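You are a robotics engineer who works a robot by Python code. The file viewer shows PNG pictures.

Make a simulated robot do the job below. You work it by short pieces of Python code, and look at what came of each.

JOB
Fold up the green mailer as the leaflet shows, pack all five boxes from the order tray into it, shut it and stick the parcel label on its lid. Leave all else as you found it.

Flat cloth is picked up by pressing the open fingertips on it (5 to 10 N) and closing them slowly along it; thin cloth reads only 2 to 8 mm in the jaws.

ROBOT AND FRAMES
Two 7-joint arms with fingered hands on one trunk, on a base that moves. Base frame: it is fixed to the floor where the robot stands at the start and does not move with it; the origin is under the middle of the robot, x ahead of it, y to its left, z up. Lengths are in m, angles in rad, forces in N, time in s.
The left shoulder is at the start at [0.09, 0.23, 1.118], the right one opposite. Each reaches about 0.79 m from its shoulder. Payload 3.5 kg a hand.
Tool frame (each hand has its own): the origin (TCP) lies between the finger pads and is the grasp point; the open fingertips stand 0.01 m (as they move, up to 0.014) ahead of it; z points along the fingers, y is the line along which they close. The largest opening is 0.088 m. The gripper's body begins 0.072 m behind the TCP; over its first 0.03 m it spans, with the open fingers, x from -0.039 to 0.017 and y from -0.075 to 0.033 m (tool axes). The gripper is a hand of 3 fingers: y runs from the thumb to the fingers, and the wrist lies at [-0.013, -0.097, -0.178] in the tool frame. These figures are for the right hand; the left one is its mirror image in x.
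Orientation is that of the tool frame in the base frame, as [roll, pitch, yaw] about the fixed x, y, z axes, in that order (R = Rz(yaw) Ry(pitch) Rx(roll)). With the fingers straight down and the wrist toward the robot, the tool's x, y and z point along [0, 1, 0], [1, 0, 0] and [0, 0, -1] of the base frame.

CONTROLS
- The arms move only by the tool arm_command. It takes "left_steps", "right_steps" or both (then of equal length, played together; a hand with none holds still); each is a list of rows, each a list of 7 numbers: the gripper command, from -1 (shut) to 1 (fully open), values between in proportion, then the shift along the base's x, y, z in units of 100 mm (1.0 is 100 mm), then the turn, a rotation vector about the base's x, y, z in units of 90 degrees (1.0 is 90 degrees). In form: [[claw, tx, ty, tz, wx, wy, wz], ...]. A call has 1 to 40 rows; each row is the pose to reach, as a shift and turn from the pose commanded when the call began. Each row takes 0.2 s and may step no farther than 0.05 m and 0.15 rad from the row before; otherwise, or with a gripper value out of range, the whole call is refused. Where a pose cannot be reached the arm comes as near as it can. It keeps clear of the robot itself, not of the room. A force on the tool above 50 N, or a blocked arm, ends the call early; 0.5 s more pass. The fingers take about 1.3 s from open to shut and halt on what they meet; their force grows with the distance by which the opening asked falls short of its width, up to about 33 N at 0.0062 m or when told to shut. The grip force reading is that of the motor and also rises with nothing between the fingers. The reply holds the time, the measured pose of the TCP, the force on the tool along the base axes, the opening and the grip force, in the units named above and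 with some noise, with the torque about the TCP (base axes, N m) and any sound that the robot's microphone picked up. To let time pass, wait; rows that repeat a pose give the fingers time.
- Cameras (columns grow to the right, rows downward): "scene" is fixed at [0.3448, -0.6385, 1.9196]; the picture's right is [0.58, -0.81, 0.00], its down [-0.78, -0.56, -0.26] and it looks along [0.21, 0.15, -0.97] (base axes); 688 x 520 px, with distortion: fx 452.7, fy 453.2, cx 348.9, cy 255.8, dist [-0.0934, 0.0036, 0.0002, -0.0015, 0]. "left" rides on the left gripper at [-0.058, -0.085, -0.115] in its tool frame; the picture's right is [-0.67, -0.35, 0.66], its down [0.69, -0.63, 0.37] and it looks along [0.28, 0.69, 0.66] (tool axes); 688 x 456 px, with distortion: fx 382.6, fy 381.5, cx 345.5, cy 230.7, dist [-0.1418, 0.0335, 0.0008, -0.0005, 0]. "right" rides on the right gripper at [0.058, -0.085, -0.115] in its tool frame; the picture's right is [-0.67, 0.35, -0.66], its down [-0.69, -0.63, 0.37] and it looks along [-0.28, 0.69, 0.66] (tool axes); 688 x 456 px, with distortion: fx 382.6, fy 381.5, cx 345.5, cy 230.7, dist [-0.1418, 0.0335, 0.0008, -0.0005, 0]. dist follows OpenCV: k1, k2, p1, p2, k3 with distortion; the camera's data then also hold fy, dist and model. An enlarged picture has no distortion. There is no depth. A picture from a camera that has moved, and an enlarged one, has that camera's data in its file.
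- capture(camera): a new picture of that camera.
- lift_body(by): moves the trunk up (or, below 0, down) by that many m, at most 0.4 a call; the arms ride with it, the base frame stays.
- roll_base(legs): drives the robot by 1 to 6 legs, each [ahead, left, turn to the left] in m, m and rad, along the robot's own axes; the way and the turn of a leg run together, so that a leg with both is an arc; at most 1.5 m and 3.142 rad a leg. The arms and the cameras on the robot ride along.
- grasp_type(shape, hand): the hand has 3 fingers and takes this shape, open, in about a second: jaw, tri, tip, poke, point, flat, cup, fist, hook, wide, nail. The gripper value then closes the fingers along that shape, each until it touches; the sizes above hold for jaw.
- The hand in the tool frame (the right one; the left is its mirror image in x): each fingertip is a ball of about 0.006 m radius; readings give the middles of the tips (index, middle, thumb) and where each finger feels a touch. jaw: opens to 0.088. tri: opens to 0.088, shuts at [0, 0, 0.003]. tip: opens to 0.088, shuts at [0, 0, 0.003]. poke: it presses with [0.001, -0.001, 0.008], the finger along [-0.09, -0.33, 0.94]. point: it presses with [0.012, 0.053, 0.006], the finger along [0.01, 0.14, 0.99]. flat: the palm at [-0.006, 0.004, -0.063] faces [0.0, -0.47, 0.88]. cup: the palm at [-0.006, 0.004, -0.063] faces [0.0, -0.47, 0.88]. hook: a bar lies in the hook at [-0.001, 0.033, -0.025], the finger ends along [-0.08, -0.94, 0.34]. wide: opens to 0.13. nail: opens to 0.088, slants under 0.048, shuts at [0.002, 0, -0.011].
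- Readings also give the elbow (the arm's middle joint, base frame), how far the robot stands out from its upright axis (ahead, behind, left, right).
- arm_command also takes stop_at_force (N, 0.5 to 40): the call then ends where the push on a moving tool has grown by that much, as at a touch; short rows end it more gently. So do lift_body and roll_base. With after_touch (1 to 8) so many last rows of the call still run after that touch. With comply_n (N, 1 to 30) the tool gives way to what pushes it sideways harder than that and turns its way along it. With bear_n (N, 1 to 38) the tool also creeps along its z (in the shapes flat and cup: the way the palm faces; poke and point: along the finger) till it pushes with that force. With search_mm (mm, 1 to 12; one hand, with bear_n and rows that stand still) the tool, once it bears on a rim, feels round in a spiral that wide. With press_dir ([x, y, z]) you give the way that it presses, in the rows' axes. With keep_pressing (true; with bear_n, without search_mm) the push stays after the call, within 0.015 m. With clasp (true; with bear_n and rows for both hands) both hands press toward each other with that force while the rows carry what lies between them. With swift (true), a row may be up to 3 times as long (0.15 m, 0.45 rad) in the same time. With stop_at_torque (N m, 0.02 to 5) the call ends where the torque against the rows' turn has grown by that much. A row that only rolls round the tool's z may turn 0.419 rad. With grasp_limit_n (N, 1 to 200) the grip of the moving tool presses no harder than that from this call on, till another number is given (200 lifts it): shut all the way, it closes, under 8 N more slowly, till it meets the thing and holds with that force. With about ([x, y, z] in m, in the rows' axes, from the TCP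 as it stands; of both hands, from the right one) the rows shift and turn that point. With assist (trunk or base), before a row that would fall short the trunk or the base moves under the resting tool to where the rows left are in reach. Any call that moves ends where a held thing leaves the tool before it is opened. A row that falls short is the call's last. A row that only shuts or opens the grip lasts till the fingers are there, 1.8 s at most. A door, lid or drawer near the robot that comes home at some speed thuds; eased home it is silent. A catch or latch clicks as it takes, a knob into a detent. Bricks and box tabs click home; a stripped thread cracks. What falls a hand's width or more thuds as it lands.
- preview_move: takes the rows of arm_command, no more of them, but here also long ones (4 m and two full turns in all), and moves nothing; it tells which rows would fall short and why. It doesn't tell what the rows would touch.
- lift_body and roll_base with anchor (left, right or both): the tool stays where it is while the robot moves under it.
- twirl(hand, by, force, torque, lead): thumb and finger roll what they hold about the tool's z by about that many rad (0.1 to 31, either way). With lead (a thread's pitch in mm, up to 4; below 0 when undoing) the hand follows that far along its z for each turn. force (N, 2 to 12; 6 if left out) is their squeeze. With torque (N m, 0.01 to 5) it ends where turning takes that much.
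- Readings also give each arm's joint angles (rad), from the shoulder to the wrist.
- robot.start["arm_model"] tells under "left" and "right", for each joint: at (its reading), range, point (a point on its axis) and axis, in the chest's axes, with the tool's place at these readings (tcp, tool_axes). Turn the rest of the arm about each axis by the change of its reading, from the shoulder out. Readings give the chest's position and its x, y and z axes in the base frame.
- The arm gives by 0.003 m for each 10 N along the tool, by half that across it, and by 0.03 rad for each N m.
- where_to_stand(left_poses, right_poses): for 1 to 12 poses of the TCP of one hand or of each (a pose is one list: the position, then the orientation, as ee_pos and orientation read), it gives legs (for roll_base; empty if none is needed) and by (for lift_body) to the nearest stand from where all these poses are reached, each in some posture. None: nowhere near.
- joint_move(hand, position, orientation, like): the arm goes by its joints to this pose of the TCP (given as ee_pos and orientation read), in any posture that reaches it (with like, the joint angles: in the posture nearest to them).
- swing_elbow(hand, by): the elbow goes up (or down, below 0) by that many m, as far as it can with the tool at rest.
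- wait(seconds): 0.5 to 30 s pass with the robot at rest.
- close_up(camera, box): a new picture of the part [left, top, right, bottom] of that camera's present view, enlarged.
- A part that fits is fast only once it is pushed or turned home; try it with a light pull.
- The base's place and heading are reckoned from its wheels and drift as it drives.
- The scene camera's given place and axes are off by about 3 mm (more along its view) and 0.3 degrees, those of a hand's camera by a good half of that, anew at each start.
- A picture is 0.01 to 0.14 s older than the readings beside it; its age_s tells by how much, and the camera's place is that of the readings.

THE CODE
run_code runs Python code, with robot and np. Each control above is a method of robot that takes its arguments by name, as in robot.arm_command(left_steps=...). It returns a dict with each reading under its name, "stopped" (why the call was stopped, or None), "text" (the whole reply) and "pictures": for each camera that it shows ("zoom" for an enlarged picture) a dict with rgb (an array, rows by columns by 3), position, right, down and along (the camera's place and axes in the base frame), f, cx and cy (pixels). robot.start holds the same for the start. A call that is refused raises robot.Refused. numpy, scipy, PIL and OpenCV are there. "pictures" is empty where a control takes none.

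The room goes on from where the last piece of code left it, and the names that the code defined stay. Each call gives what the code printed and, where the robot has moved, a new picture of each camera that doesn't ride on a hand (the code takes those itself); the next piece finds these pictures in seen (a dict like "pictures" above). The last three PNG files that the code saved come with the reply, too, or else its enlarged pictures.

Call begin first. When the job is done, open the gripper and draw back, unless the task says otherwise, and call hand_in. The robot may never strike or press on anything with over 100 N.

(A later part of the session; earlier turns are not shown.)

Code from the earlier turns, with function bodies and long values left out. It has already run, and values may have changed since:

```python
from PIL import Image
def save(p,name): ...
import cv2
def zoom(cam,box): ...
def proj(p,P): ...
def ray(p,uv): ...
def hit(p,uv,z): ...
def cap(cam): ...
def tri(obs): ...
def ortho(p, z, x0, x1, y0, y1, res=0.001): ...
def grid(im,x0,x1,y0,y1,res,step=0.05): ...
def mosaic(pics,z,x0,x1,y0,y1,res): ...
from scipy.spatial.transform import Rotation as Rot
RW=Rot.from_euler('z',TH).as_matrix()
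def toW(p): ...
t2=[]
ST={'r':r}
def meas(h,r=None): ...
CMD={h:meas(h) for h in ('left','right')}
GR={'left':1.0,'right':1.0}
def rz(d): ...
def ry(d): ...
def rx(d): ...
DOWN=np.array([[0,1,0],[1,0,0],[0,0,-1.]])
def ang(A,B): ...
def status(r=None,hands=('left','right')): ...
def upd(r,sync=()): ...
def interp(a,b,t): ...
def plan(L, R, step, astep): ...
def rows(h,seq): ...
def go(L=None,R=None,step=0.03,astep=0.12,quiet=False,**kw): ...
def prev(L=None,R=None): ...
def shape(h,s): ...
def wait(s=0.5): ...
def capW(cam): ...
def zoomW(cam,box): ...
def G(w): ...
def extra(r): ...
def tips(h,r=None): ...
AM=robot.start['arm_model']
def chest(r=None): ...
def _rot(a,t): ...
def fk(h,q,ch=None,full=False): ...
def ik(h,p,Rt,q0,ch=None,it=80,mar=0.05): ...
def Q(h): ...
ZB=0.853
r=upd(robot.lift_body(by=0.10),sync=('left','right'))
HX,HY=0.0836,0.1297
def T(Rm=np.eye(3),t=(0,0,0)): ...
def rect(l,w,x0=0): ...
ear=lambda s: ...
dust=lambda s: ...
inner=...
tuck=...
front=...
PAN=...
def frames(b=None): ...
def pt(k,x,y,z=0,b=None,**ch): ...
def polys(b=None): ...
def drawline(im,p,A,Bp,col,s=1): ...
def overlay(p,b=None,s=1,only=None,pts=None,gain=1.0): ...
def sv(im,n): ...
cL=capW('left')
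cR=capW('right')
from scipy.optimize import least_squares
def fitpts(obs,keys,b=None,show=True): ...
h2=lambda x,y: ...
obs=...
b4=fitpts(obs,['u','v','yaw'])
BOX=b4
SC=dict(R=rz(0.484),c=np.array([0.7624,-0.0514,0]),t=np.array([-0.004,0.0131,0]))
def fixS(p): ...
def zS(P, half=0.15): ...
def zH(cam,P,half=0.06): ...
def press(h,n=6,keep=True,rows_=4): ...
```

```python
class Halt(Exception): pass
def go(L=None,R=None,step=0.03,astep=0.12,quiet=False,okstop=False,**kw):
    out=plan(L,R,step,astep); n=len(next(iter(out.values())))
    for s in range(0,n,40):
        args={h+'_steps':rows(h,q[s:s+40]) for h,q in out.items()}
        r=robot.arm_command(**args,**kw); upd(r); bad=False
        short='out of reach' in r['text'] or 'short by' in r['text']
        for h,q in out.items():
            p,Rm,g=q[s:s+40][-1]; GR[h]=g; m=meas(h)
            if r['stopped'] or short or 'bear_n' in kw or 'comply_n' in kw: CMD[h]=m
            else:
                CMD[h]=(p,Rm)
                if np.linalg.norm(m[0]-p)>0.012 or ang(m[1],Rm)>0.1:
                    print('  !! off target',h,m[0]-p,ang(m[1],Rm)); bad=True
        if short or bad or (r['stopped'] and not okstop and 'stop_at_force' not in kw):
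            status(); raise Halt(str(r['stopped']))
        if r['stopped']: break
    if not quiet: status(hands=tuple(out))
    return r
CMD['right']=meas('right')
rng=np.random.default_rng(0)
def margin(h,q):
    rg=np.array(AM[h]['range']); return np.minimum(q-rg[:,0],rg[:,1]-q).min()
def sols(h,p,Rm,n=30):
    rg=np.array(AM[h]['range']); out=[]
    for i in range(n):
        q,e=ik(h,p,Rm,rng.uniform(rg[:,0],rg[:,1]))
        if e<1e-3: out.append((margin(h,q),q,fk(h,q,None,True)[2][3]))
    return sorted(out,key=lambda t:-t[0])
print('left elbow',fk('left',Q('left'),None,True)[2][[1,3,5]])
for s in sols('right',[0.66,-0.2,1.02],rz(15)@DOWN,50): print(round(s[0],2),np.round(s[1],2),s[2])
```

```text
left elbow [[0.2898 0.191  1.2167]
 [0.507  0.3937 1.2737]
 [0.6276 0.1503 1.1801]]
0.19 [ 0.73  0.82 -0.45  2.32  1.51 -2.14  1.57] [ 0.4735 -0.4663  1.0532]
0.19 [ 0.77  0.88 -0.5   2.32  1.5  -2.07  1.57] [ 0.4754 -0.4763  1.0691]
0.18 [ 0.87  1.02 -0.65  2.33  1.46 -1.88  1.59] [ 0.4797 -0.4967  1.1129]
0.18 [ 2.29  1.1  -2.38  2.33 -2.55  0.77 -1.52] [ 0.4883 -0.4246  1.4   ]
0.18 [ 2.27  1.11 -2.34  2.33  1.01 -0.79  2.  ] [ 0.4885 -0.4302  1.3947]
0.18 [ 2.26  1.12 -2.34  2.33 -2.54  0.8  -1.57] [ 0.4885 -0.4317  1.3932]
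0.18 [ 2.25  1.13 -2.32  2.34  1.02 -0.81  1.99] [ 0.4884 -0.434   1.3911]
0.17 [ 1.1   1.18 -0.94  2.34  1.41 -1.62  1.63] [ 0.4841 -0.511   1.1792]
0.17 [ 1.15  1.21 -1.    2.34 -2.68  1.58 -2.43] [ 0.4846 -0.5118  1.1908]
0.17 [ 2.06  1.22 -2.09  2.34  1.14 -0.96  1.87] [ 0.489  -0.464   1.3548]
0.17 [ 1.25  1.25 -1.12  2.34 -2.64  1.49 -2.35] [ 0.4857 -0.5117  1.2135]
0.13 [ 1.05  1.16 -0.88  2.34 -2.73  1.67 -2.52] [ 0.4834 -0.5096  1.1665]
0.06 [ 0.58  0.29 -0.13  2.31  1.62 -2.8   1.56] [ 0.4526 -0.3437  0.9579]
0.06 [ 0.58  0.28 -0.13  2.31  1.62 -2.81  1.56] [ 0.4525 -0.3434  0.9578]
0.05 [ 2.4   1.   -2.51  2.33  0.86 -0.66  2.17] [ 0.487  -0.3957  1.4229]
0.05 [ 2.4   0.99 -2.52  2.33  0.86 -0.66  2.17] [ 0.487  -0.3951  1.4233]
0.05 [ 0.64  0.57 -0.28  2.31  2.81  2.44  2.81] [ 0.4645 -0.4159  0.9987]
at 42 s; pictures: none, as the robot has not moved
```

```python
def eul(Rm): return list(map(float,Rot.from_matrix(RW@Rm).as_euler('xyz')))
def jm(h,p,Rm,like=None):
    kw={} if like is None else {'like':list(map(float,like))}
    r=upd(robot.joint_move(hand=h,position=list(map(float,RW@np.array(p))),orientation=eul(Rm),**kw)); CMD[h]=meas(h); status(hands=(h,)); return r
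go(L=([0.72,0.18,1.10],None),R=([0.66,-0.34,1.14],None))
for nm,q0 in (('B',[1.1,1.18,-0.94,2.2,1.41,-1.62,1.63]),('A',[1.25,1.25,-1.12,2.2,-2.6,1.49,-2.35])):
  for sg in (1,-1):
    q=np.array(q0);print(nm,sg)
    for yw in range(0,181,20):
        q,e=ik('right',[0.72,-0.15,0.9],rz(sg*yw)@DOWN,q); print(sg*yw,np.round(q,2),round(e,4),fk('right',q,None,True)[2][3])
        if e>0.01: break
```

```text
L p=[0.7194 0.1793 1.1001] dcmd=[-0.6 -0.7  0.1]mm/0.0d z=[ 0.01 -0.   -1.  ] y=[ 0.95 -0.31  0.01] F=[ 0.2 -0.6 -0.1] w=0.0231 gf=0.1 q=[ 1.8   1.47 -1.58  2.09 -2.03  1.06 -2.61]
R p=[ 0.6595 -0.343   1.1397] dcmd=[-0.5 -3.  -0.3]mm/0.0d z=[-0.  0. -1.] y=[ 1. -0. -0.] F=[-0.4  1.2  0.2] w=0.032 gf=0.1 q=[-0.78  2.08  1.1   2.15  1.84 -1.23  1.31]
B 1
0 [ 1.03  0.79 -1.14  1.95  1.05 -1.68  1.88] 0.0 [ 0.5249 -0.4323  1.0936]
20 [ 1.03  0.89 -1.15  1.95  1.03 -1.32  1.41] 0.0 [ 0.5156 -0.4554  1.1085]
40 [ 1.07  0.95 -1.19  1.89  1.18 -1.01  0.87] 0.0 [ 0.5131 -0.4676  1.1268]
60 [ 1.13  0.97 -1.26  1.77  1.54 -0.83  0.22] 0.0003 [ 0.5189 -0.4672  1.1436]
80 [ 1.15  0.93 -1.23  1.62  1.98 -0.95 -0.39] 0.0001 [ 0.5272 -0.4553  1.1405]
100 [ 1.16  0.83 -1.19  1.44  2.26 -1.24 -0.77] 0.0 [ 0.54   -0.4324  1.1319]
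120 [ 1.21  0.73 -1.19  1.25  2.46 -1.55 -1.03] 0.0 [ 0.5562 -0.4007  1.1302]
140 [ 1.27  0.61 -1.21  1.07  2.6  -1.85 -1.22] 0.0001 [ 0.5708 -0.3637  1.1328]
160 [ 1.33  0.49 -1.26  0.92  2.69 -2.14 -1.38] 0.0 [ 0.5806 -0.3259  1.1368]
180 [ 1.38  0.4  -1.3   0.83  2.74 -2.37 -1.54] 0.0001 [ 0.5847 -0.2947  1.1401]
B -1
0 [ 1.03  0.79 -1.14  1.95  1.05 -1.68  1.88] 0.0 [ 0.5249 -0.4323  1.0936]
-20 [ 1.04  0.67 -1.13  1.89  1.19 -2.06  2.35] 0.0 [ 0.5356 -0.402   1.0808]
-40 [ 1.06  0.56 -1.11  1.78  1.44 -2.42  2.84] 0.0 [ 0.5454 -0.3696  1.0736]
-60 [ 2.12  0.22 -2.45  1.61  2.05 -1.13  2.93] 0.0 [ 0.5657 -0.1935  1.3205]
-80 [ 2.11  0.13 -2.52  1.43  2.47 -1.23  2.95] 0.0021 [ 0.5623 -0.1714  1.3078]
-100 [ 2.03  0.16 -2.52  1.23  2.79 -1.42  2.95] 0.0271 [ 0.5728 -0.1865  1.2882]
A 1
0 [ 1.55  0.84 -1.78  1.95 -2.81  1.3  -1.69] 0.0001 [ 0.5666 -0.4054  1.221 ]
20 [ 1.54  0.93 -1.79  1.95 -2.73  0.96 -1.91] 0.0 [ 0.5543 -0.429   1.2248]
40 [ 1.59  0.97 -1.88  1.89 -2.47  0.58 -2.21] 0.0 [ 0.5497 -0.4352  1.2398]
60 [ 1.92  0.78 -2.38  1.76 -1.78 -0.06 -2.57] 0.0003 [ 0.5669 -0.3682  1.3078]
80 [ 1.96  0.67 -2.51  1.6  -2.39 -0.46 -1.97] 0.0001 [ 0.5742 -0.3378  1.3111]
100 [ 1.93  0.61 -2.51  1.43 -2.54 -0.8  -1.9 ] 0.0 [ 0.5811 -0.3226  1.2968]
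120 [ 1.88  0.53 -2.49  1.24 -2.61 -1.12 -1.91] 0.0001 [ 0.5877 -0.3041  1.2779]
140 [ 1.83  0.45 -2.46  1.06 -2.67 -1.42 -1.95] 0.0 [ 0.5923 -0.283   1.2565]
160 [ 1.79  0.36 -2.43  0.91 -2.72 -1.68 -2.04] 0.0 [ 0.5935 -0.2596  1.2375]
180 [ 1.78  0.27 -2.41  0.82 -2.8  -1.86 -2.17] 0.0001 [ 0.5917 -0.2365  1.226 ]
A -1
0 [ 1.55  0.84 -1.78  1.95 -2.81  1.3  -1.69] 0.0001 [ 0.5666 -0.4054  1.221 ]
-20 [ 1.61  0.73 -1.82  1.89 -2.77  1.55 -1.48] 0.0 [ 0.5801 -0.3702  1.2273]
-40 [ 1.62  0.63 -1.79  1.78 -2.69  1.78 -1.34] 0.0001 [ 0.5879 -0.3415  1.2213]
-60 [ 1.62  0.54 -1.76  1.63 -2.6   1.96 -1.23] 0.0001 [ 0.5922 -0.3169  1.2128]
-80 [ 1.6   0.47 -1.72  1.46 -2.51  2.11 -1.13] 0.0001 [ 0.5937 -0.2971  1.2022]
-100 [ 1.57  0.41 -1.68  1.27 -2.44  2.24 -1.02] 0.0 [ 0.5935 -0.2822  1.1903]
-120 [ 1.54  0.37 -1.63  1.09 -2.37  2.35 -0.9 ] 0.0 [ 0.5921 -0.2725  1.1777]
-140 [ 1.5   0.35 -1.55  0.93 -2.33  2.43 -0.75] 0.0001 [ 0.5901 -0.2694  1.1646]
-160 [ 1.44  0.35 -1.42  0.83 -2.29  2.46 -0.52] 0.0 [ 0.5876 -0.276   1.1507]
-180 [ 1.35  0.39 -1.23  0.83 -2.28  2.42 -0.2 ] 0.0 [ 0.583  -0.2947  1.1336]
at 44 s; pictures: scene
```

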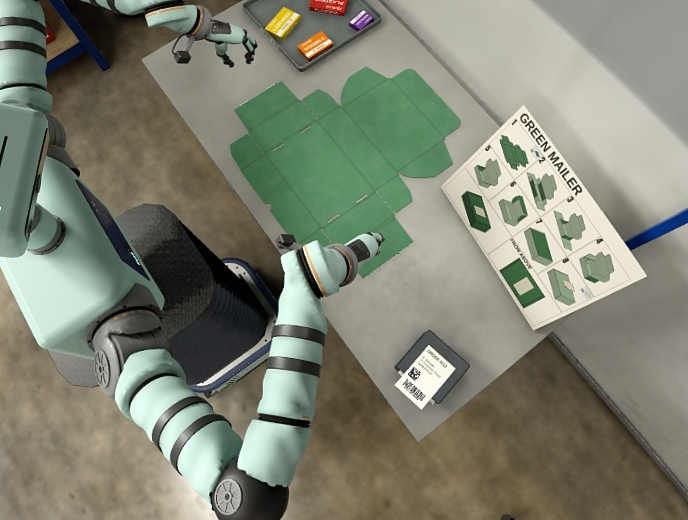

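```python
QB=[1.1,1.1,-1.05,2.1,1.3,-1.3,1.2]
q,e=ik('right',[0.68,-0.30,1.10],rz(20)@DOWN,QB);print(q,e)
jm('right',[0.68,-0.30,1.10],rz(20)@DOWN,q)
q,e=ik('left',[0.70,0.20,1.10],rz(-20)@DOWN,QB);print(q,e)
jm('left',[0.70,0.20,1.10],rz(-20)@DOWN,q)
prev(L=([0.795,0.04,0.868],rz(-50)@DOWN),R=([0.60,-0.12,0.87],DOWN))
```

```text
[ 1.1754  1.5925 -0.8688  2.2022  1.7609 -1.2619  1.0256] 0.000246777479256824
R p=[ 0.6794 -0.3005  1.1008] dcmd=[0. 0. 0.]mm/0.0d z=[-0.  0. -1.] y=[ 0.94  0.34 -0.  ] F=[ 0.3 -0.  -0.3] w=0.032 gf=0.0 q=[ 1.16  1.59 -0.83  2.21  1.77 -1.29  1.04]
[ 1.2323  1.4761 -0.8999  2.1209  1.7464 -1.325   1.0431] 5.6721584527133355e-05
L p=[0.7006 0.1988 1.1004] dcmd=[0. 0. 0.]mm/0.0d z=[ 0. -0. -1.] y=[ 0.94 -0.34  0.  ] F=[ 1.2 -1.3 -0.4] w=0.0231 gf=0.0 q=[ 1.29  1.52 -0.93  2.14  1.78 -1.31  1.04]
every row is in reach
left fingertips at the last pose, as now bent (base frame): [[0.771, -0.221, 0.865], [0.785, -0.216, 0.865], [0.762, -0.185, 0.865]]
right fingertips at the last pose, as now bent (base frame): [[0.557, -0.302, 0.88], [0.53, -0.303, 0.908], [0.515, -0.289, 0.88]]
at 51 s; pictures: scene
```

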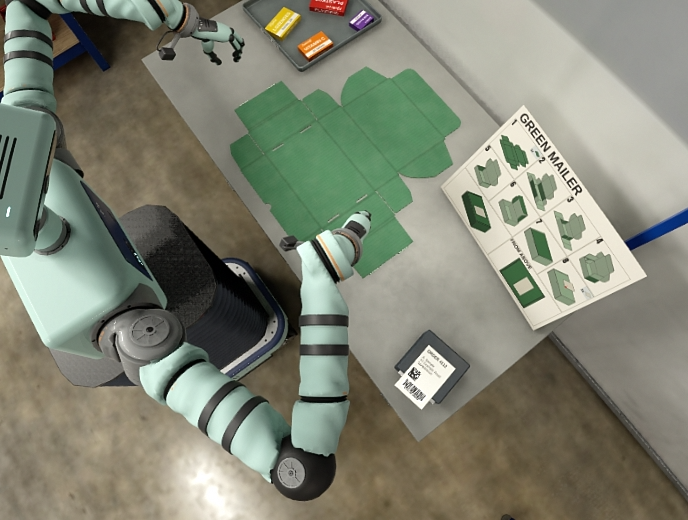

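```python
go(L=([0.79,0.03,0.93],rz(-60)@DOWN,G(0.025)),R=([0.60,-0.11,0.95],DOWN,G(0.032)))
go(L=([0.79,0.03,0.866],None,None),R=([0.60,-0.11,0.875],None,None),step=0.02)
press('left',6)
print(tips('left'),tips('right'))
go(R=([0.60,-0.11,0.835],None,None),step=0.003,stop_at_force=2.5)
wait(0.5);status(); print(tips('right'))
sv(overlay(zH('right',[0.6,-0.11,0.853],0.06),s=2,pts=tips('right'),gain=1.5),'a.png'); sv(overlay(zS([0.62,-0.12,0.87],0.12),pts=tips('right')),'b.png')
```

```text
L p=[0.7885 0.032  0.9308] dcmd=[-1.5  2.   0.8]mm/0.3d z=[-0.  0. -1.] y=[ 0.5  -0.87 -0.  ] F=[ 0.6 -0.2  0.3] w=0.0231 gf=0.0 q=[ 1.18  0.76 -1.04  1.48  1.7  -1.11  0.11]
R p=[ 0.6023 -0.1086  0.9491] dcmd=[ 2.3  1.4 -0.9]mm/0.3d z=[-0.  0. -1.] y=[ 1.    0.01 -0.  ] F=[ 0.5 -0.3 -1.2] w=0.032 gf=0.1 q=[ 1.35  0.77 -1.4   2.38  1.42 -2.12  2.6 ]
L p=[0.7898 0.0316 0.8649] dcmd=[-0.2  1.6 -1.1]mm/0.3d z=[-0.  0. -1.] y=[ 0.5  -0.87 -0.01] F=[ 0.6  0.2 -1.2] w=0.0231 gf=0.0 q=[ 1.08  0.68 -1.05  1.38  1.62 -1.   -0.01]
R p=[ 0.6018 -0.1108  0.8742] dcmd=[ 1.8 -0.8 -0.8]mm/0.3d z=[-0. -0. -1.] y=[ 1.    0.01 -0.  ] F=[-0.3 -0.1 -0.5] w=0.032 gf=0.1 q=[ 1.17  0.71 -1.5   2.27  1.12 -2.02  2.51]
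  >> left_touch: [[-0.0082, 0.0185, 0.0104], [0.0063, 0.0164, 0.0098], -]
L p=[0.7904 0.0322 0.864 ] dcmd=[0. 0. 0.]mm/0.0d z=[-0.  0. -1.] y=[ 0.5  -0.87 -0.  ] F=[-0.9  0.6  4.7] w=0.0262 gf=0.1 q=[ 1.08  0.67 -1.05  1.37  1.61 -1.   -0.02]
[[0.7956 0.014  0.8608]
 [0.8071 0.0209 0.8612]
 [0.7813 0.0485 0.8621]] [[ 0.6216 -0.1089  0.8836]
 [ 0.5967 -0.1175  0.9114]
 [ 0.5775 -0.11    0.884 ]]
  >> left_touch: [[-0.0083, 0.0192, 0.0099], [0.0062, 0.0166, 0.0101], [-0.0041, -0.0253, 0.0107]]
  >> right_touch: [[0.0041, 0.0194, -0.0041], -, -]
  >> stopped in row 11 (right hand): the force on the tool changed by as much as was asked; the commanded pose now lies on the row's line, as far along as the tool got
R p=[ 0.6012 -0.1096  0.8477] dcmd=[0. 0. 0.]mm/0.0d z=[ 0.  0. -1.] y=[1.   0.01 0.  ] F=[-0.2 -0.6  2.2] w=0.0311 gf=0.1 q=[ 1.12  0.69 -1.53  2.22  1.01 -1.96  2.48]
  >> left_touch: [[-0.0083, 0.0203, 0.0102], [0.006, 0.0171, 0.0096], -]
  >> right_touch: [[0.0034, 0.0193, -0.0035], -, -]
L p=[0.7909 0.0323 0.8641] dcmd=[0.5 0.1 0.1]mm/0.3d z=[ 0.  0. -1.] y=[ 0.5  -0.87  0.  ] F=[0.4 0.1 7.3] w=0.0266 gf=0.0 q=[ 1.08  0.67 -1.05  1.36  1.62 -1.   -0.02]
R p=[ 0.6012 -0.1097  0.8477] dcmd=[ 0.  -0.1  0. ]mm/0.0d z=[ 0.  0. -1.] y=[1.   0.01 0.  ] F=[-0.2 -1.1  3.8] w=0.0311 gf=0.0 q=[ 1.12  0.69 -1.53  2.22  1.01 -1.96  2.48]
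[[ 0.622  -0.1082  0.8589]
 [ 0.5978 -0.117   0.8862]
 [ 0.5788 -0.1095  0.8587]]
at 60 s; pictures: scene, a.png, b.png
```

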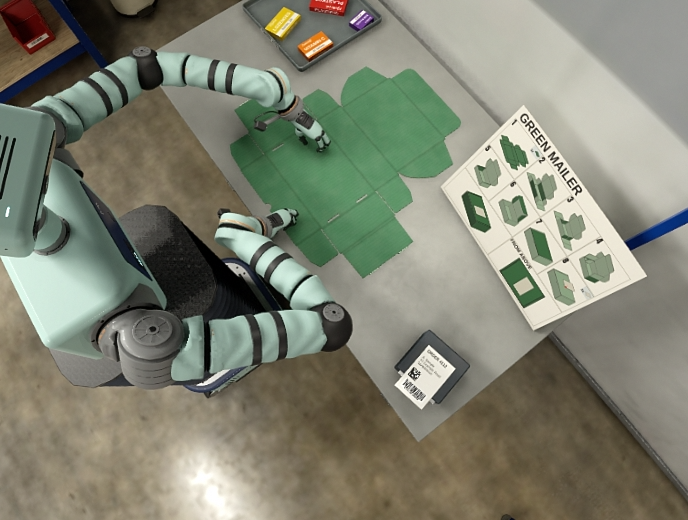

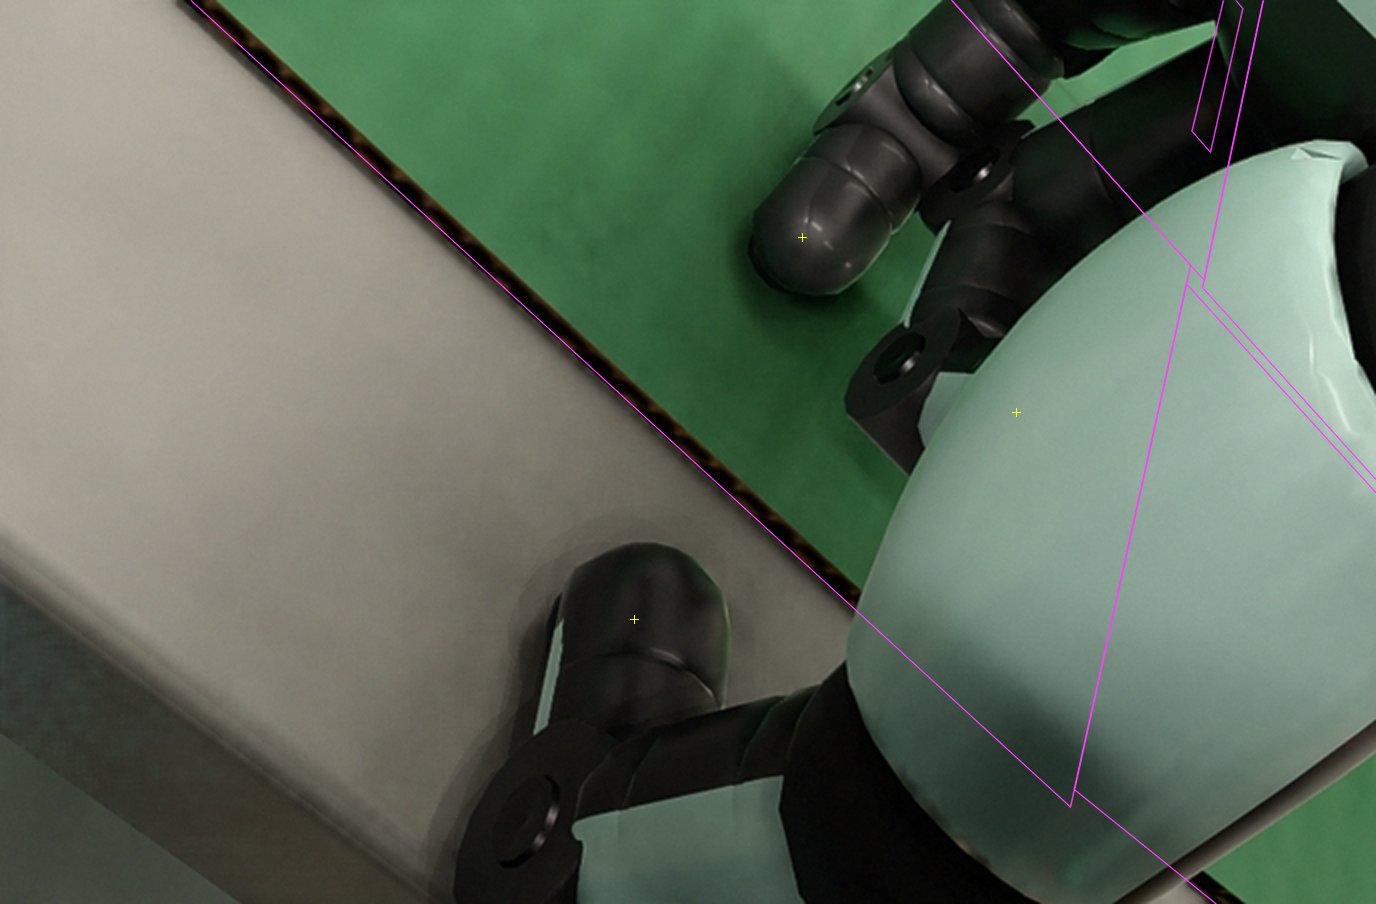

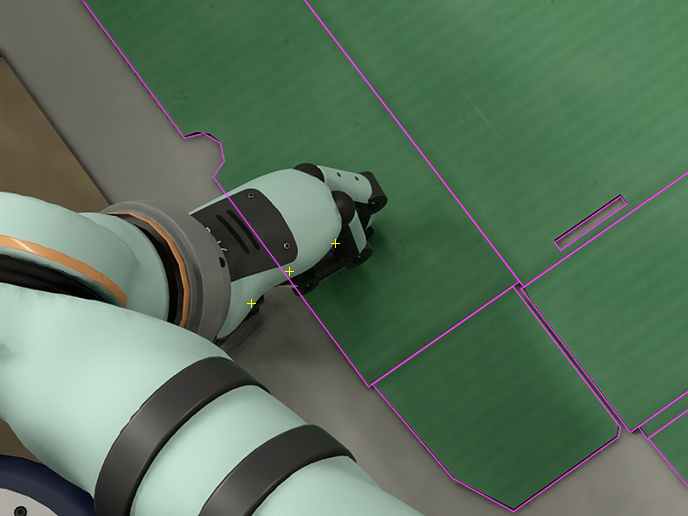

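```python
def touch(h,r=None):
    r=r or ST['r']; return r.get(h+'_touch')
go(R=([0.603,-0.11,0.855],ry(-5)@DOWN,None))
go(R=([0.603,-0.11,0.835],None,None),step=0.002,stop_at_force=2)
print(tips('right'))
p=CMD['right'][0].copy()
for du in (0.006,0.010,0.014,0.018):
    go(R=(p+[du,0,0],None,None),step=0.002); print(tips('right')[2])
sv(overlay(zH('right',[0.6,-0.11,0.853],0.06),s=1,pts=tips('right'),gain=1.5),'a.png')
```

```text
>> left_touch: [[-0.0095, 0.0201, 0.0104], [0.0071, 0.0172, 0.0096], [-0.002, -0.0216, 0.0098]]
R p=[ 0.6035 -0.1094  0.8556] dcmd=[0.5 0.6 0.6]mm/0.3d z=[ 0.08  0.   -1.  ] y=[ 1.   -0.    0.08] F=[-0.1 -0.3  0. ] w=0.032 gf=0.0 q=[ 1.1   0.68 -1.54  2.25  0.96 -2.05  2.54]
  >> left_touch: [-, [0.007, 0.0176, 0.0104], [-0.0035, -0.0217, 0.0098]]
  >> right_touch: [[0.0039, 0.0203, -0.0038], -, [0.0005, -0.0236, -0.0045]]
  >> stopped in row 6 (right hand): the force on the tool changed by as much as was asked; the commanded pose now lies on the row's line, as far along as the tool got
R p=[ 0.6021 -0.1096  0.8469] dcmd=[0. 0. 0.]mm/0.0d z=[ 0.08  0.   -1.  ] y=[ 1.   -0.    0.08] F=[0.4 1.1 0.7] w=0.0328 gf=0.1 q=[ 1.09  0.67 -1.55  2.23  0.93 -2.03  2.53]
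[[ 0.6231 -0.1082  0.8593]
 [ 0.5956 -0.1168  0.885 ]
 [ 0.5777 -0.1083  0.8564]]
  >> left_touch: [[-0.0084, 0.0191, 0.01], -, [-0.0027, -0.0214, 0.0102]]
  >> right_touch: [[0.0047, 0.0206, -0.0044], -, -]
R p=[ 0.6085 -0.1101  0.8465] dcmd=[ 0.4 -0.5 -0.4]mm/0.1d z=[ 0.08  0.   -1.  ] y=[ 1.   -0.    0.08] F=[-0.6 -0.1  0.9] w=0.0325 gf=0.0 q=[ 1.1   0.68 -1.55  2.21  0.92 -2.    2.51]
[ 0.5859 -0.1081  0.8558]
  >> left_touch: [-, [0.0061, 0.0183, 0.0097], [-0.0017, -0.0217, 0.0097]]
  >> right_touch: [[0.0044, 0.0203, -0.0043], -, -]
R p=[ 0.6132 -0.1089  0.8474] dcmd=[1.1 0.7 0.5]mm/0.1d z=[ 0.08 -0.   -1.  ] y=[ 1.   -0.    0.08] F=[0.  0.5 0.2] w=0.0326 gf=0.0 q=[ 1.1   0.68 -1.54  2.2   0.92 -1.98  2.5 ]
[ 0.5901 -0.1073  0.8568]
  >> left_touch: [-, [0.0058, 0.0173, 0.0093], [-0.0025, -0.0218, 0.0092]]
  >> right_touch: [[0.0034, 0.0195, -0.004], -, -]
R p=[ 0.6165 -0.1099  0.8467] dcmd=[ 0.4 -0.2 -0.2]mm/0.0d z=[ 0.08  0.   -1.  ] y=[ 1.   -0.    0.08] F=[-0.6 -0.9  0. ] w=0.0308 gf=0.1 q=[ 1.11  0.68 -1.54  2.19  0.92 -1.97  2.48]
[ 0.5933 -0.1083  0.8561]
  >> left_touch: [-, [0.0063, 0.0174, 0.0091], [-0.0028, -0.0223, 0.0101]]
  >> right_touch: [-, -, [-0.0016, -0.0182, -0.0058]]
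R p=[ 0.6213 -0.1101  0.8472] dcmd=[ 1.2 -0.5  0.3]mm/0.1d z=[ 0.08 -0.   -1.  ] y=[ 1.   -0.    0.08] F=[-2.4  0.7  1.7] w=0.0325 gf=0.0 q=[ 1.11  0.69 -1.54  2.18  0.92 -1.95  2.47]
[ 0.5973 -0.1087  0.8563]
at 66 s; pictures: scene, a.png
```

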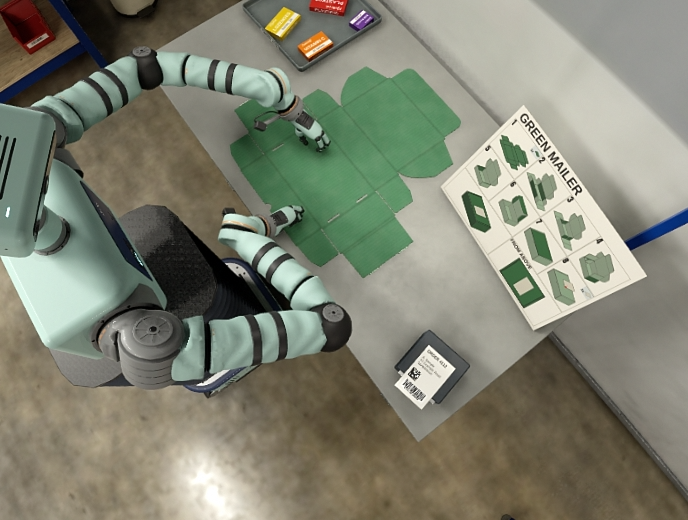

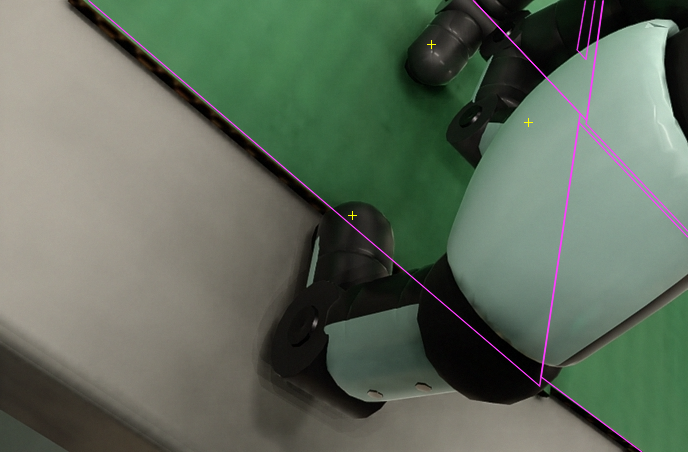

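```python
p=CMD['right'][0].copy()
go(R=(p+[-0.008,0,0.001],ry(-7)@DOWN,None),step=0.003)
press('right',3,keep=False); print(tips('right')[2])
for du in (0.005,0.003,0.003,0.003):
    p=CMD['right'][0].copy()
    go(R=(p+[du,0,0],None,None),step=0.001,bear_n=3); print(tips('right')[2])
sv(overlay(zH('right',[0.6,-0.11,0.853],0.04),s=1,pts=tips('right'),gain=1.5),'a.png')
```

```text
>> left_touch: [[-0.0082, 0.0181, 0.0093], [0.0065, 0.0164, 0.0103], [-0.0045, -0.0219, 0.01]]
  >> right_touch: [-, -, [0.0006, -0.0238, -0.0045]]
R p=[ 0.6122 -0.1084  0.8484] dcmd=[0.1 1.2 0.5]mm/0.4d z=[ 0.13 -0.01 -0.99] y=[ 0.99 -0.    0.13] F=[ 0.2 -0.3  0.5] w=0.032 gf=0.1 q=[ 1.08  0.67 -1.55  2.21  0.88 -2.03  2.52]
  >> left_touch: [[-0.0076, 0.0194, 0.0101], -, -]
  >> right_touch: [-, -, [-0.0012, -0.0237, -0.0047]]
R p=[ 0.6125 -0.1087  0.8481] dcmd=[0. 0. 0.]mm/0.0d z=[ 0.12 -0.   -0.99] y=[ 0.99 -0.    0.12] F=[-1.3 -1.2  4.5] w=0.0317 gf=0.1 q=[ 1.08  0.67 -1.55  2.21  0.88 -2.02  2.52]
[ 0.5888 -0.1076  0.857 ]
  >> left_touch: [[-0.0097, 0.0206, 0.0102], -, -]
  >> right_touch: [-, -, [0.001, -0.024, -0.0059]]
R p=[ 0.6168 -0.1097  0.8483] dcmd=[0. 0. 0.]mm/0.0d z=[ 0.12 -0.01 -0.99] y=[ 0.99 -0.    0.12] F=[-0.2 -0.8  1. ] w=0.0317 gf=0.1 q=[ 1.09  0.68 -1.55  2.2   0.88 -2.01  2.5 ]
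[ 0.593  -0.109   0.8564]
  >> left_touch: [[-0.0095, 0.0201, 0.009], -, [-0.0032, -0.0222, 0.0105]]
  >> right_touch: [-, -, [-0.0003, -0.0233, -0.0049]]
R p=[ 0.62   -0.1097  0.8467] dcmd=[0. 0. 0.]mm/0.0d z=[ 0.12 -0.   -0.99] y=[ 0.99 -0.    0.12] F=[-1.5  0.5  1.6] w=0.0318 gf=0.0 q=[ 1.09  0.68 -1.54  2.19  0.88 -1.99  2.49]
[ 0.5962 -0.109   0.8548]
  >> left_touch: [[-0.0079, 0.02, 0.0096], -, -]
  >> right_touch: [-, -, [-0.0013, -0.0208, -0.0058]]
R p=[ 0.6227 -0.1101  0.8479] dcmd=[0. 0. 0.]mm/0.0d z=[ 0.12 -0.   -0.99] y=[ 0.99 -0.    0.12] F=[-4.2 -0.1  3.2] w=0.0324 gf=0.0 q=[ 1.1   0.68 -1.54  2.18  0.87 -1.98  2.48]
[ 0.599  -0.1094  0.856 ]
  >> left_touch: [[-0.0089, 0.0191, 0.0104], -, -]
  >> right_touch: [-, -, [-0.0013, -0.0204, -0.006]]
R p=[ 0.6256 -0.1095  0.8483] dcmd=[0. 0. 0.]mm/0.0d z=[ 0.12 -0.   -0.99] y=[0.99 0.   0.12] F=[-3.7 -0.3  2.4] w=0.0324 gf=0.0 q=[ 1.1   0.68 -1.54  2.17  0.87 -1.97  2.47]
[ 0.6018 -0.1088  0.8565]
at 73 s; pictures: scene, a.png
```

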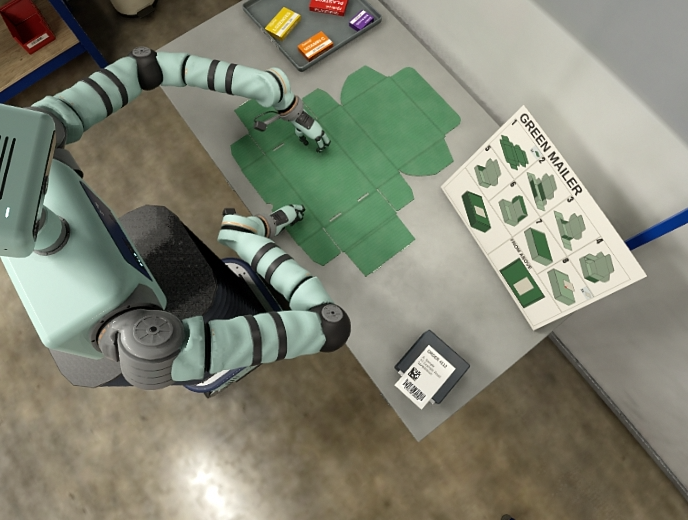

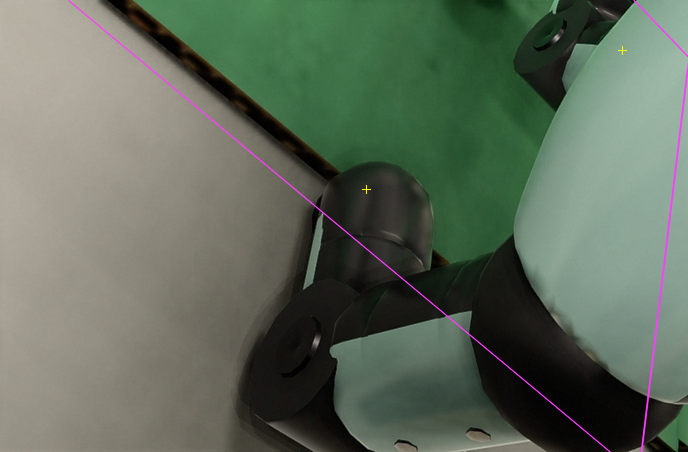

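```python
p=CMD['right'][0].copy()
go(R=(p+[0.001,0,0.004],None,None),step=0.001); print(tips('right')[2])
go(R=(p+[0.002,0,0.010],None,None),step=0.0015); print(tips('right')[2])
sv(overlay(zH('right',[0.6,-0.11,0.853],0.06),s=1,pts=tips('right'),gain=1.5),'a.png')
```

```text
>> left_touch: [[-0.0092, 0.0191, 0.0109], -, -]
  >> right_touch: [-, -, [-0.0014, -0.0181, -0.0049]]
R p=[ 0.6262 -0.1096  0.851 ] dcmd=[-0.4 -0.1 -1.3]mm/0.4d z=[ 0.13 -0.   -0.99] y=[ 0.99 -0.    0.13] F=[-1.6  0.1 -0.5] w=0.0318 gf=0.0 q=[ 1.1   0.68 -1.53  2.18  0.88 -1.98  2.47]
[ 0.6021 -0.1084  0.8605]
  >> left_touch: [[-0.0079, 0.0192, 0.01], -, [-0.0045, -0.0228, 0.0102]]
R p=[ 0.6309 -0.1084  0.8572] dcmd=[ 3.3  1.1 -1.1]mm/0.4d z=[ 0.13 -0.   -0.99] y=[ 0.99 -0.    0.13] F=[-0.1 -0.3  0.9] w=0.0318 gf=0.2 q=[ 1.11  0.68 -1.52  2.18  0.9  -1.98  2.47]
[ 0.6079 -0.1073  0.8661]
at 76 s; pictures: scene, a.png
```

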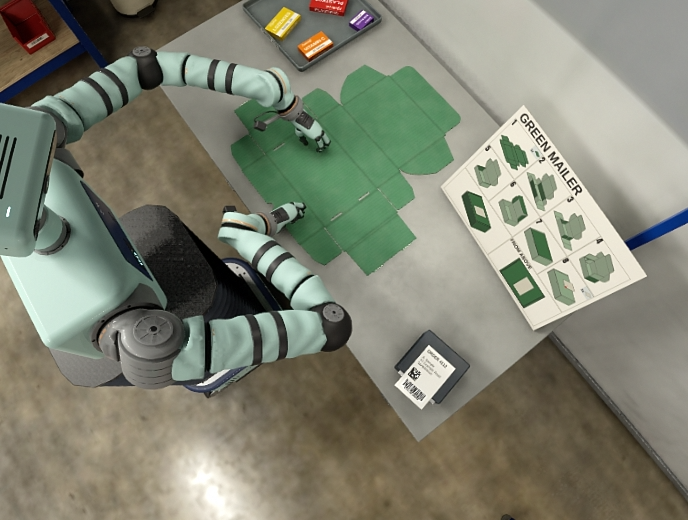

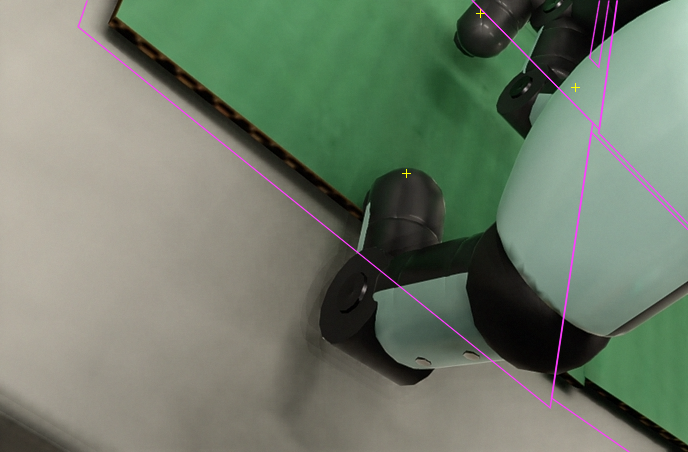

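```python
def extra(r):
    known=('time_s','left_','right_','trunk travel','robot x','stands out','chest ','left joints allow','right joints allow')
    for l in r['text'].split('\n'):
        if l.strip() and not l.startswith(known): print('  >>',l[:260])
def status(r=None,hands=('left','right')):
    r=r or ST['r']
    for h in hands:
        p,R=meas(h,r); t=r.get(h+'_touch')
        tl=[l for l in r['text'].split('\n') if l.startswith(h+'_touch')]
        print(f"{h[0].upper()} p={p} d={np.round((p-CMD[h][0])*1000,1)} z={np.round(R[:,2],2)} y={np.round(R[:,1],2)} F={np.round(RW.T@np.array(r[h+'_wrist_force']),1)} w={r[h+'_width']} gf={r[h+'_gripper_force']} q={np.round(r[h+'_joint angles'],1)}",tl[0][len(h)+1:] if tl else '')
PL={k:np.array(v[3],float) for k,v in PAN.items()}; PL['B']=np.array(rect(HX,HY,-HX))
def edge_samples(ds=0.008,creases=True):
    out=[]
    for k,poly in PL.items():
        if k in('TL','TR'): continue
        for i in range(len(poly)):
            a,b=poly[i],poly[(i+1)%len(poly)]; Ln=np.linalg.norm(b-a)
            if Ln<0.008: continue
            n=max(1,int(Ln/ds))
            for t in (np.arange(n)+0.5)/n: out.append((k,a+(b-a)*t,(b-a)/Ln))
    return out
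ES=edge_samples(); EK=np.array([e[0] for e in ES]); EP=np.array([[*e[1],0,1] for e in ES]); ED=np.array([[*e[2],0,0] for e in ES])
def epts(b,E=EP):
    Fm=frames(b); P=np.zeros((len(EP),3))
    for k in Fm:
        m=EK==k; P[m]=(E[m]@Fm[k].T)[:,:3]
    return P
def visible(p,P,b):
    Fm=frames(b); o=np.asarray(p['position']); vis=np.ones(len(P),bool)
    for k,M in Fm.items():
        Mi=np.linalg.inv(M); ol=Mi[:3,:3]@o+Mi[:3,3]; Pl=P@Mi[:3,:3].T+Mi[:3,3]
        cr=(np.sign(Pl[:,2])!=np.sign(ol[2]))&(np.abs(Pl[:,2])>0.002)
        for i in np.where(cr&vis)[0]:
            t=ol[2]/(ol[2]-Pl[i,2]); X=ol+(Pl[i]-ol)*t
            if cv2.pointPolygonTest((PL[k]*1000).astype(np.float32),(float(X[0]*1000),float(X[1]*1000)),False)>0: vis[i]=False
    return vis
def isgreen(c):
    c=c+1e-3; return (c[...,1]>c[...,0]*1.32)&(c[...,1]>c[...,2]*1.2)&(c[...,1]>18)
def fitedges(pics,keys,b=None,rng_mm=(12,8,5,3,2),show=True,thr=4.0):
    b=dict(b or BOX); sc={k:(0.001 if k in('u','v','z') else 0.5) for k in keys}
    ims=[cv2.GaussianBlur(np.asarray(p['rgb']).astype(np.float32),(0,0),0.9) for p in pics]
    for rm in rng_mm:
        P=epts(b); Dv=epts(b,ED); data=[]
        for p,im in zip(pics,ims):
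            d=P-p['position']; zc=d@p['along']; ok=(zc>0.03)&(np.linalg.norm(d,axis=1)<2*zc); 
            uv=proj(p,P); t=proj(p,P+Dv*0.001)-uv; tn=np.linalg.norm(t,axis=1); pxmm=p['f']*0.001/np.maximum(zc,0.03); ok&=tn>0.25*pxmm
            t/=np.maximum(tn,1e-9)[:,None]; nn=np.stack([-t[:,1],t[:,0]],-1)
            H_,W_=im.shape[:2]; ok&=(uv[:,0]>5)&(uv[:,0]<W_-6)&(uv[:,1]>5)&(uv[:,1]<H_-6)
            idx=np.where(ok)[0]; idx=idx[visible(p,P[idx],b)]; I=[];Tg=[]
            for i in idx:
                kk=int(max(3,rm*pxmm[i]))+3; s=np.arange(-kk,kk+1); xy=uv[i]+s[:,None]*nn[i]
                c=cv2.remap(im,xy[None,:,0].astype(np.float32),xy[None,:,1].astype(np.float32),cv2.INTER_LINEAR,borderMode=cv2.BORDER_REPLICATE)[0]
                g=np.zeros(len(s)); g[1:-1]=np.linalg.norm(c[2:]-c[:-2],axis=1)/2
                gr=isgreen(c); val=np.zeros(len(s),bool); val[3:-3]=gr[:-6]|gr[6:]
                # leave out edges against the hand (dark or mint on the other side)
                mint=(c[:,1]>c[:,0]*1.07)&~gr&(c[:,1]>90); 
                val[3:-3]&=~(mint[:-6]|mint[6:])
                sco=np.minimum(g,15)*val*(1-0.3*np.abs(s)/kk)+0.01*g*val; pk=np.zeros(len(s),bool); pk[1:-1]=(g[1:-1]>=g[:-2])&(g[1:-1]>=g[2:]); sco*=pk
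                j=np.argmax(sco)
                if sco[j]>thr: I.append(i);Tg.append(xy[j])
            if I: I=np.array(I); data.append((p,I,np.array(Tg),nn[I],pxmm[I]))
        def mk(x): return dict(b,**{k:b[k]+x[i]*sc[k] for i,k in enumerate(keys)})
        def res(x):
            Pn=epts(mk(x)); return np.concatenate([((proj(p,Pn[I])-Tg)*n_).sum(1)/px for p,I,Tg,n_,px in data]+[x*0.05])
        s=least_squares(res,np.zeros(len(keys)),loss='cauchy',f_scale=max(0.7,rm/4),max_nfev=15); b=mk(s.x)
    if show: print({k:round(float(b[k]),4 if k in('u','v','z') else 1) for k in keys},'n',len(s.fun),'med mm',round(float(np.median(np.abs(s.fun))),2))
    return b
p=CMD['right'][0].copy()
go(R=(p+[0,-0.02,0.06],DOWN,None))
shape('right','jaw')
go(R=([0.70,-0.16,0.96],rz(50)@DOWN,G(0.03)))
s1=zS([0.8,-0.04,0.86],0.42); cl=capW('left')
BOX=fitedges([s1,cl],['u','v','yaw'],dict(BOX,yaw=2.5,u=0.762))
sv(overlay(s1,s=1.5),'a.png')
```

```text
R p=[ 0.627  -0.1299  0.9163] d=[-0.6 -0.4 -2. ] z=[-0.  0. -1.] y=[ 1. -0. -0.] F=[0.  0.5 0.1] w=0.0318 gf=0.0 q=[ 1.2  0.8 -1.4  2.3  1.2 -2.   2.4] 
right jaw [[0.0053, 0.0475, 0.0031], [-0.0097, 0.0441, 0.0039], [-0.0003, -0.0492, 0.0021]] 0.0791
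R p=[ 0.7004 -0.1604  0.9596] d=[ 0.4 -0.4 -0.4] z=[-0.    0.01 -1.  ] y=[0.64 0.77 0.01] F=[ 0.1  0.4 -0.2] w=0.0301 gf=0.1 q=[ 1.3  1.1 -1.3  2.   1.4 -0.9  0.7] 
{'u': 0.7635, 'v': -0.0379, 'yaw': 2.2} n 833 med mm 1.28
at 80 s; pictures: scene, a.png
```

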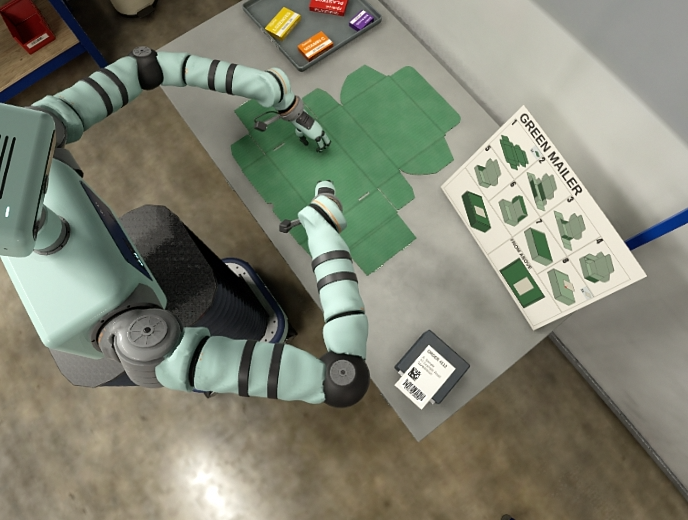

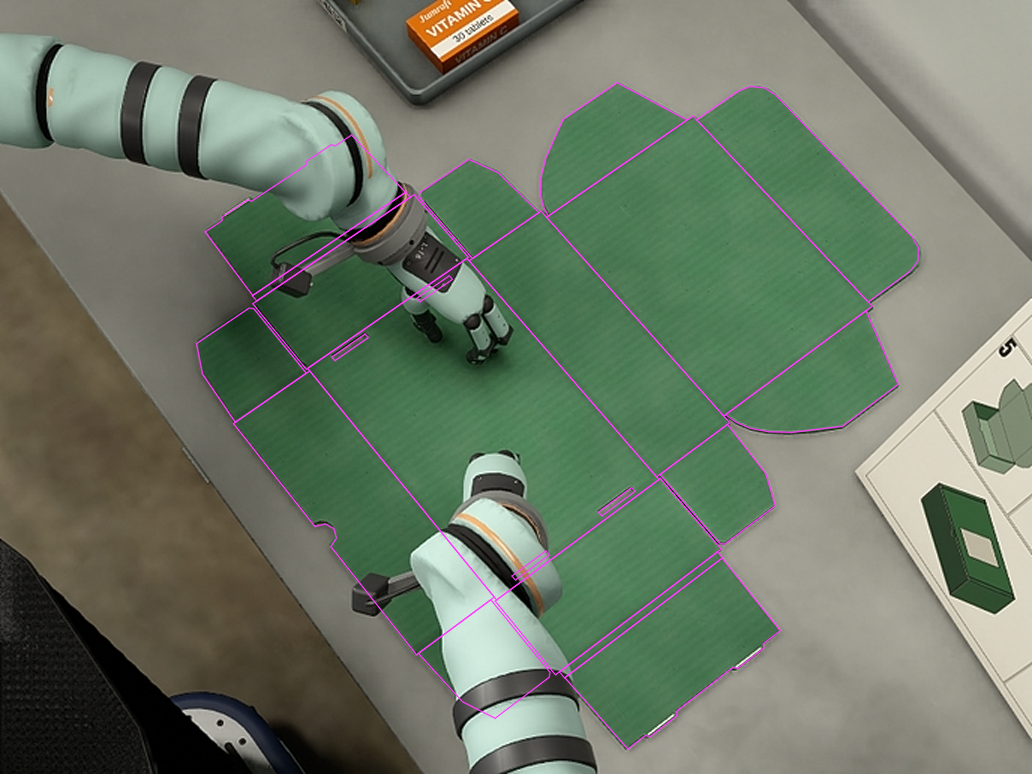

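```python
go(R=([0.79,-0.13,0.866],rz(60)@DOWN,G(0.025)),step=0.025)
press('right',4,keep=False)
CMD['left']=meas('left')
pl=CMD['left'][0].copy(); pr=CMD['right'][0].copy()
go(L=(pl+[-0.090,0,0],None),R=(pr+[-0.096,0,0],None),step=0.008,bear_n=4)
pr=CMD['right'][0].copy()
go(R=(pr+[0,-0.03,0.08],None))
press('left',6)
s1=zS([0.72,-0.04,0.86],0.42)
BOX=fitedges([s1],['u','v','yaw'],dict(BOX,yaw=0,u=BOX['u']-0.092))
sv(overlay(s1,s=1.5),'a.png')
```

```text
R p=[ 0.7915 -0.1303  0.864 ] d=[ 1.5 -0.3 -2. ] z=[ 0.    0.01 -1.  ] y=[0.5  0.87 0.01] F=[ 0.3  0.1 -0.4] w=0.0243 gf=0.1 q=[ 1.2  0.8 -1.3  1.4  1.7 -0.8 -0.1] 
R p=[ 0.7911 -0.1315  0.863 ] d=[0. 0. 0.] z=[ 0.    0.01 -1.  ] y=[0.5  0.86 0.01] F=[-1.1 -0.1  4.1] w=0.0243 gf=0.0 q=[ 1.2  0.8 -1.3  1.4  1.7 -0.8 -0.1] touch: [-, -, [0.0032, -0.0224, 0.0101]]
L p=[0.7001 0.0313 0.8629] d=[0. 0. 0.] z=[ 0.  0. -1.] y=[ 0.5  -0.87 -0.  ] F=[2.6 0.1 3.8] w=0.027 gf=0.0 q=[ 1.   0.8 -1.1  1.8  1.4 -1.   0.3] touch: [[-0.0079, 0.0196, 0.0104], -, [-0.0037, -0.0217, 0.0096]]
R p=[ 0.6956 -0.1305  0.8644] d=[0. 0. 0.] z=[ 0.01  0.   -1.  ] y=[0.5  0.86 0.01] F=[-0.2 -0.5  3.3] w=0.0254 gf=0.1 q=[ 1.1  0.9 -1.3  1.8  1.3 -0.8  0.4] touch: [[0.0078, 0.0189, 0.0103], -, [0.0035, -0.0217, 0.0096]]
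R p=[ 0.6955 -0.1605  0.9436] d=[-0.1 -0.  -0.8] z=[ 0.01  0.01 -1.  ] y=[0.5  0.86 0.01] F=[-1.  -0.3 -0.4] w=0.0239 gf=0.0 q=[ 1.2  1.1 -1.3  2.   1.6 -0.9  0.3] 
L p=[0.6999 0.0312 0.8623] d=[0. 0. 0.] z=[-0.  0. -1.] y=[ 0.5  -0.87 -0.  ] F=[ 0.7 -1.   4. ] w=0.0277 gf=0.1 q=[ 1.   0.8 -1.1  1.8  1.4 -1.   0.3] touch: [[-0.0087, 0.0183, 0.0097], [0.0056, 0.0172, 0.0101], [-0.0027, -0.021, 0.0096]]
{'u': 0.6842, 'v': -0.039, 'yaw': 2.0} n 288 med mm 1.49
at 88 s; pictures: scene, a.png
```

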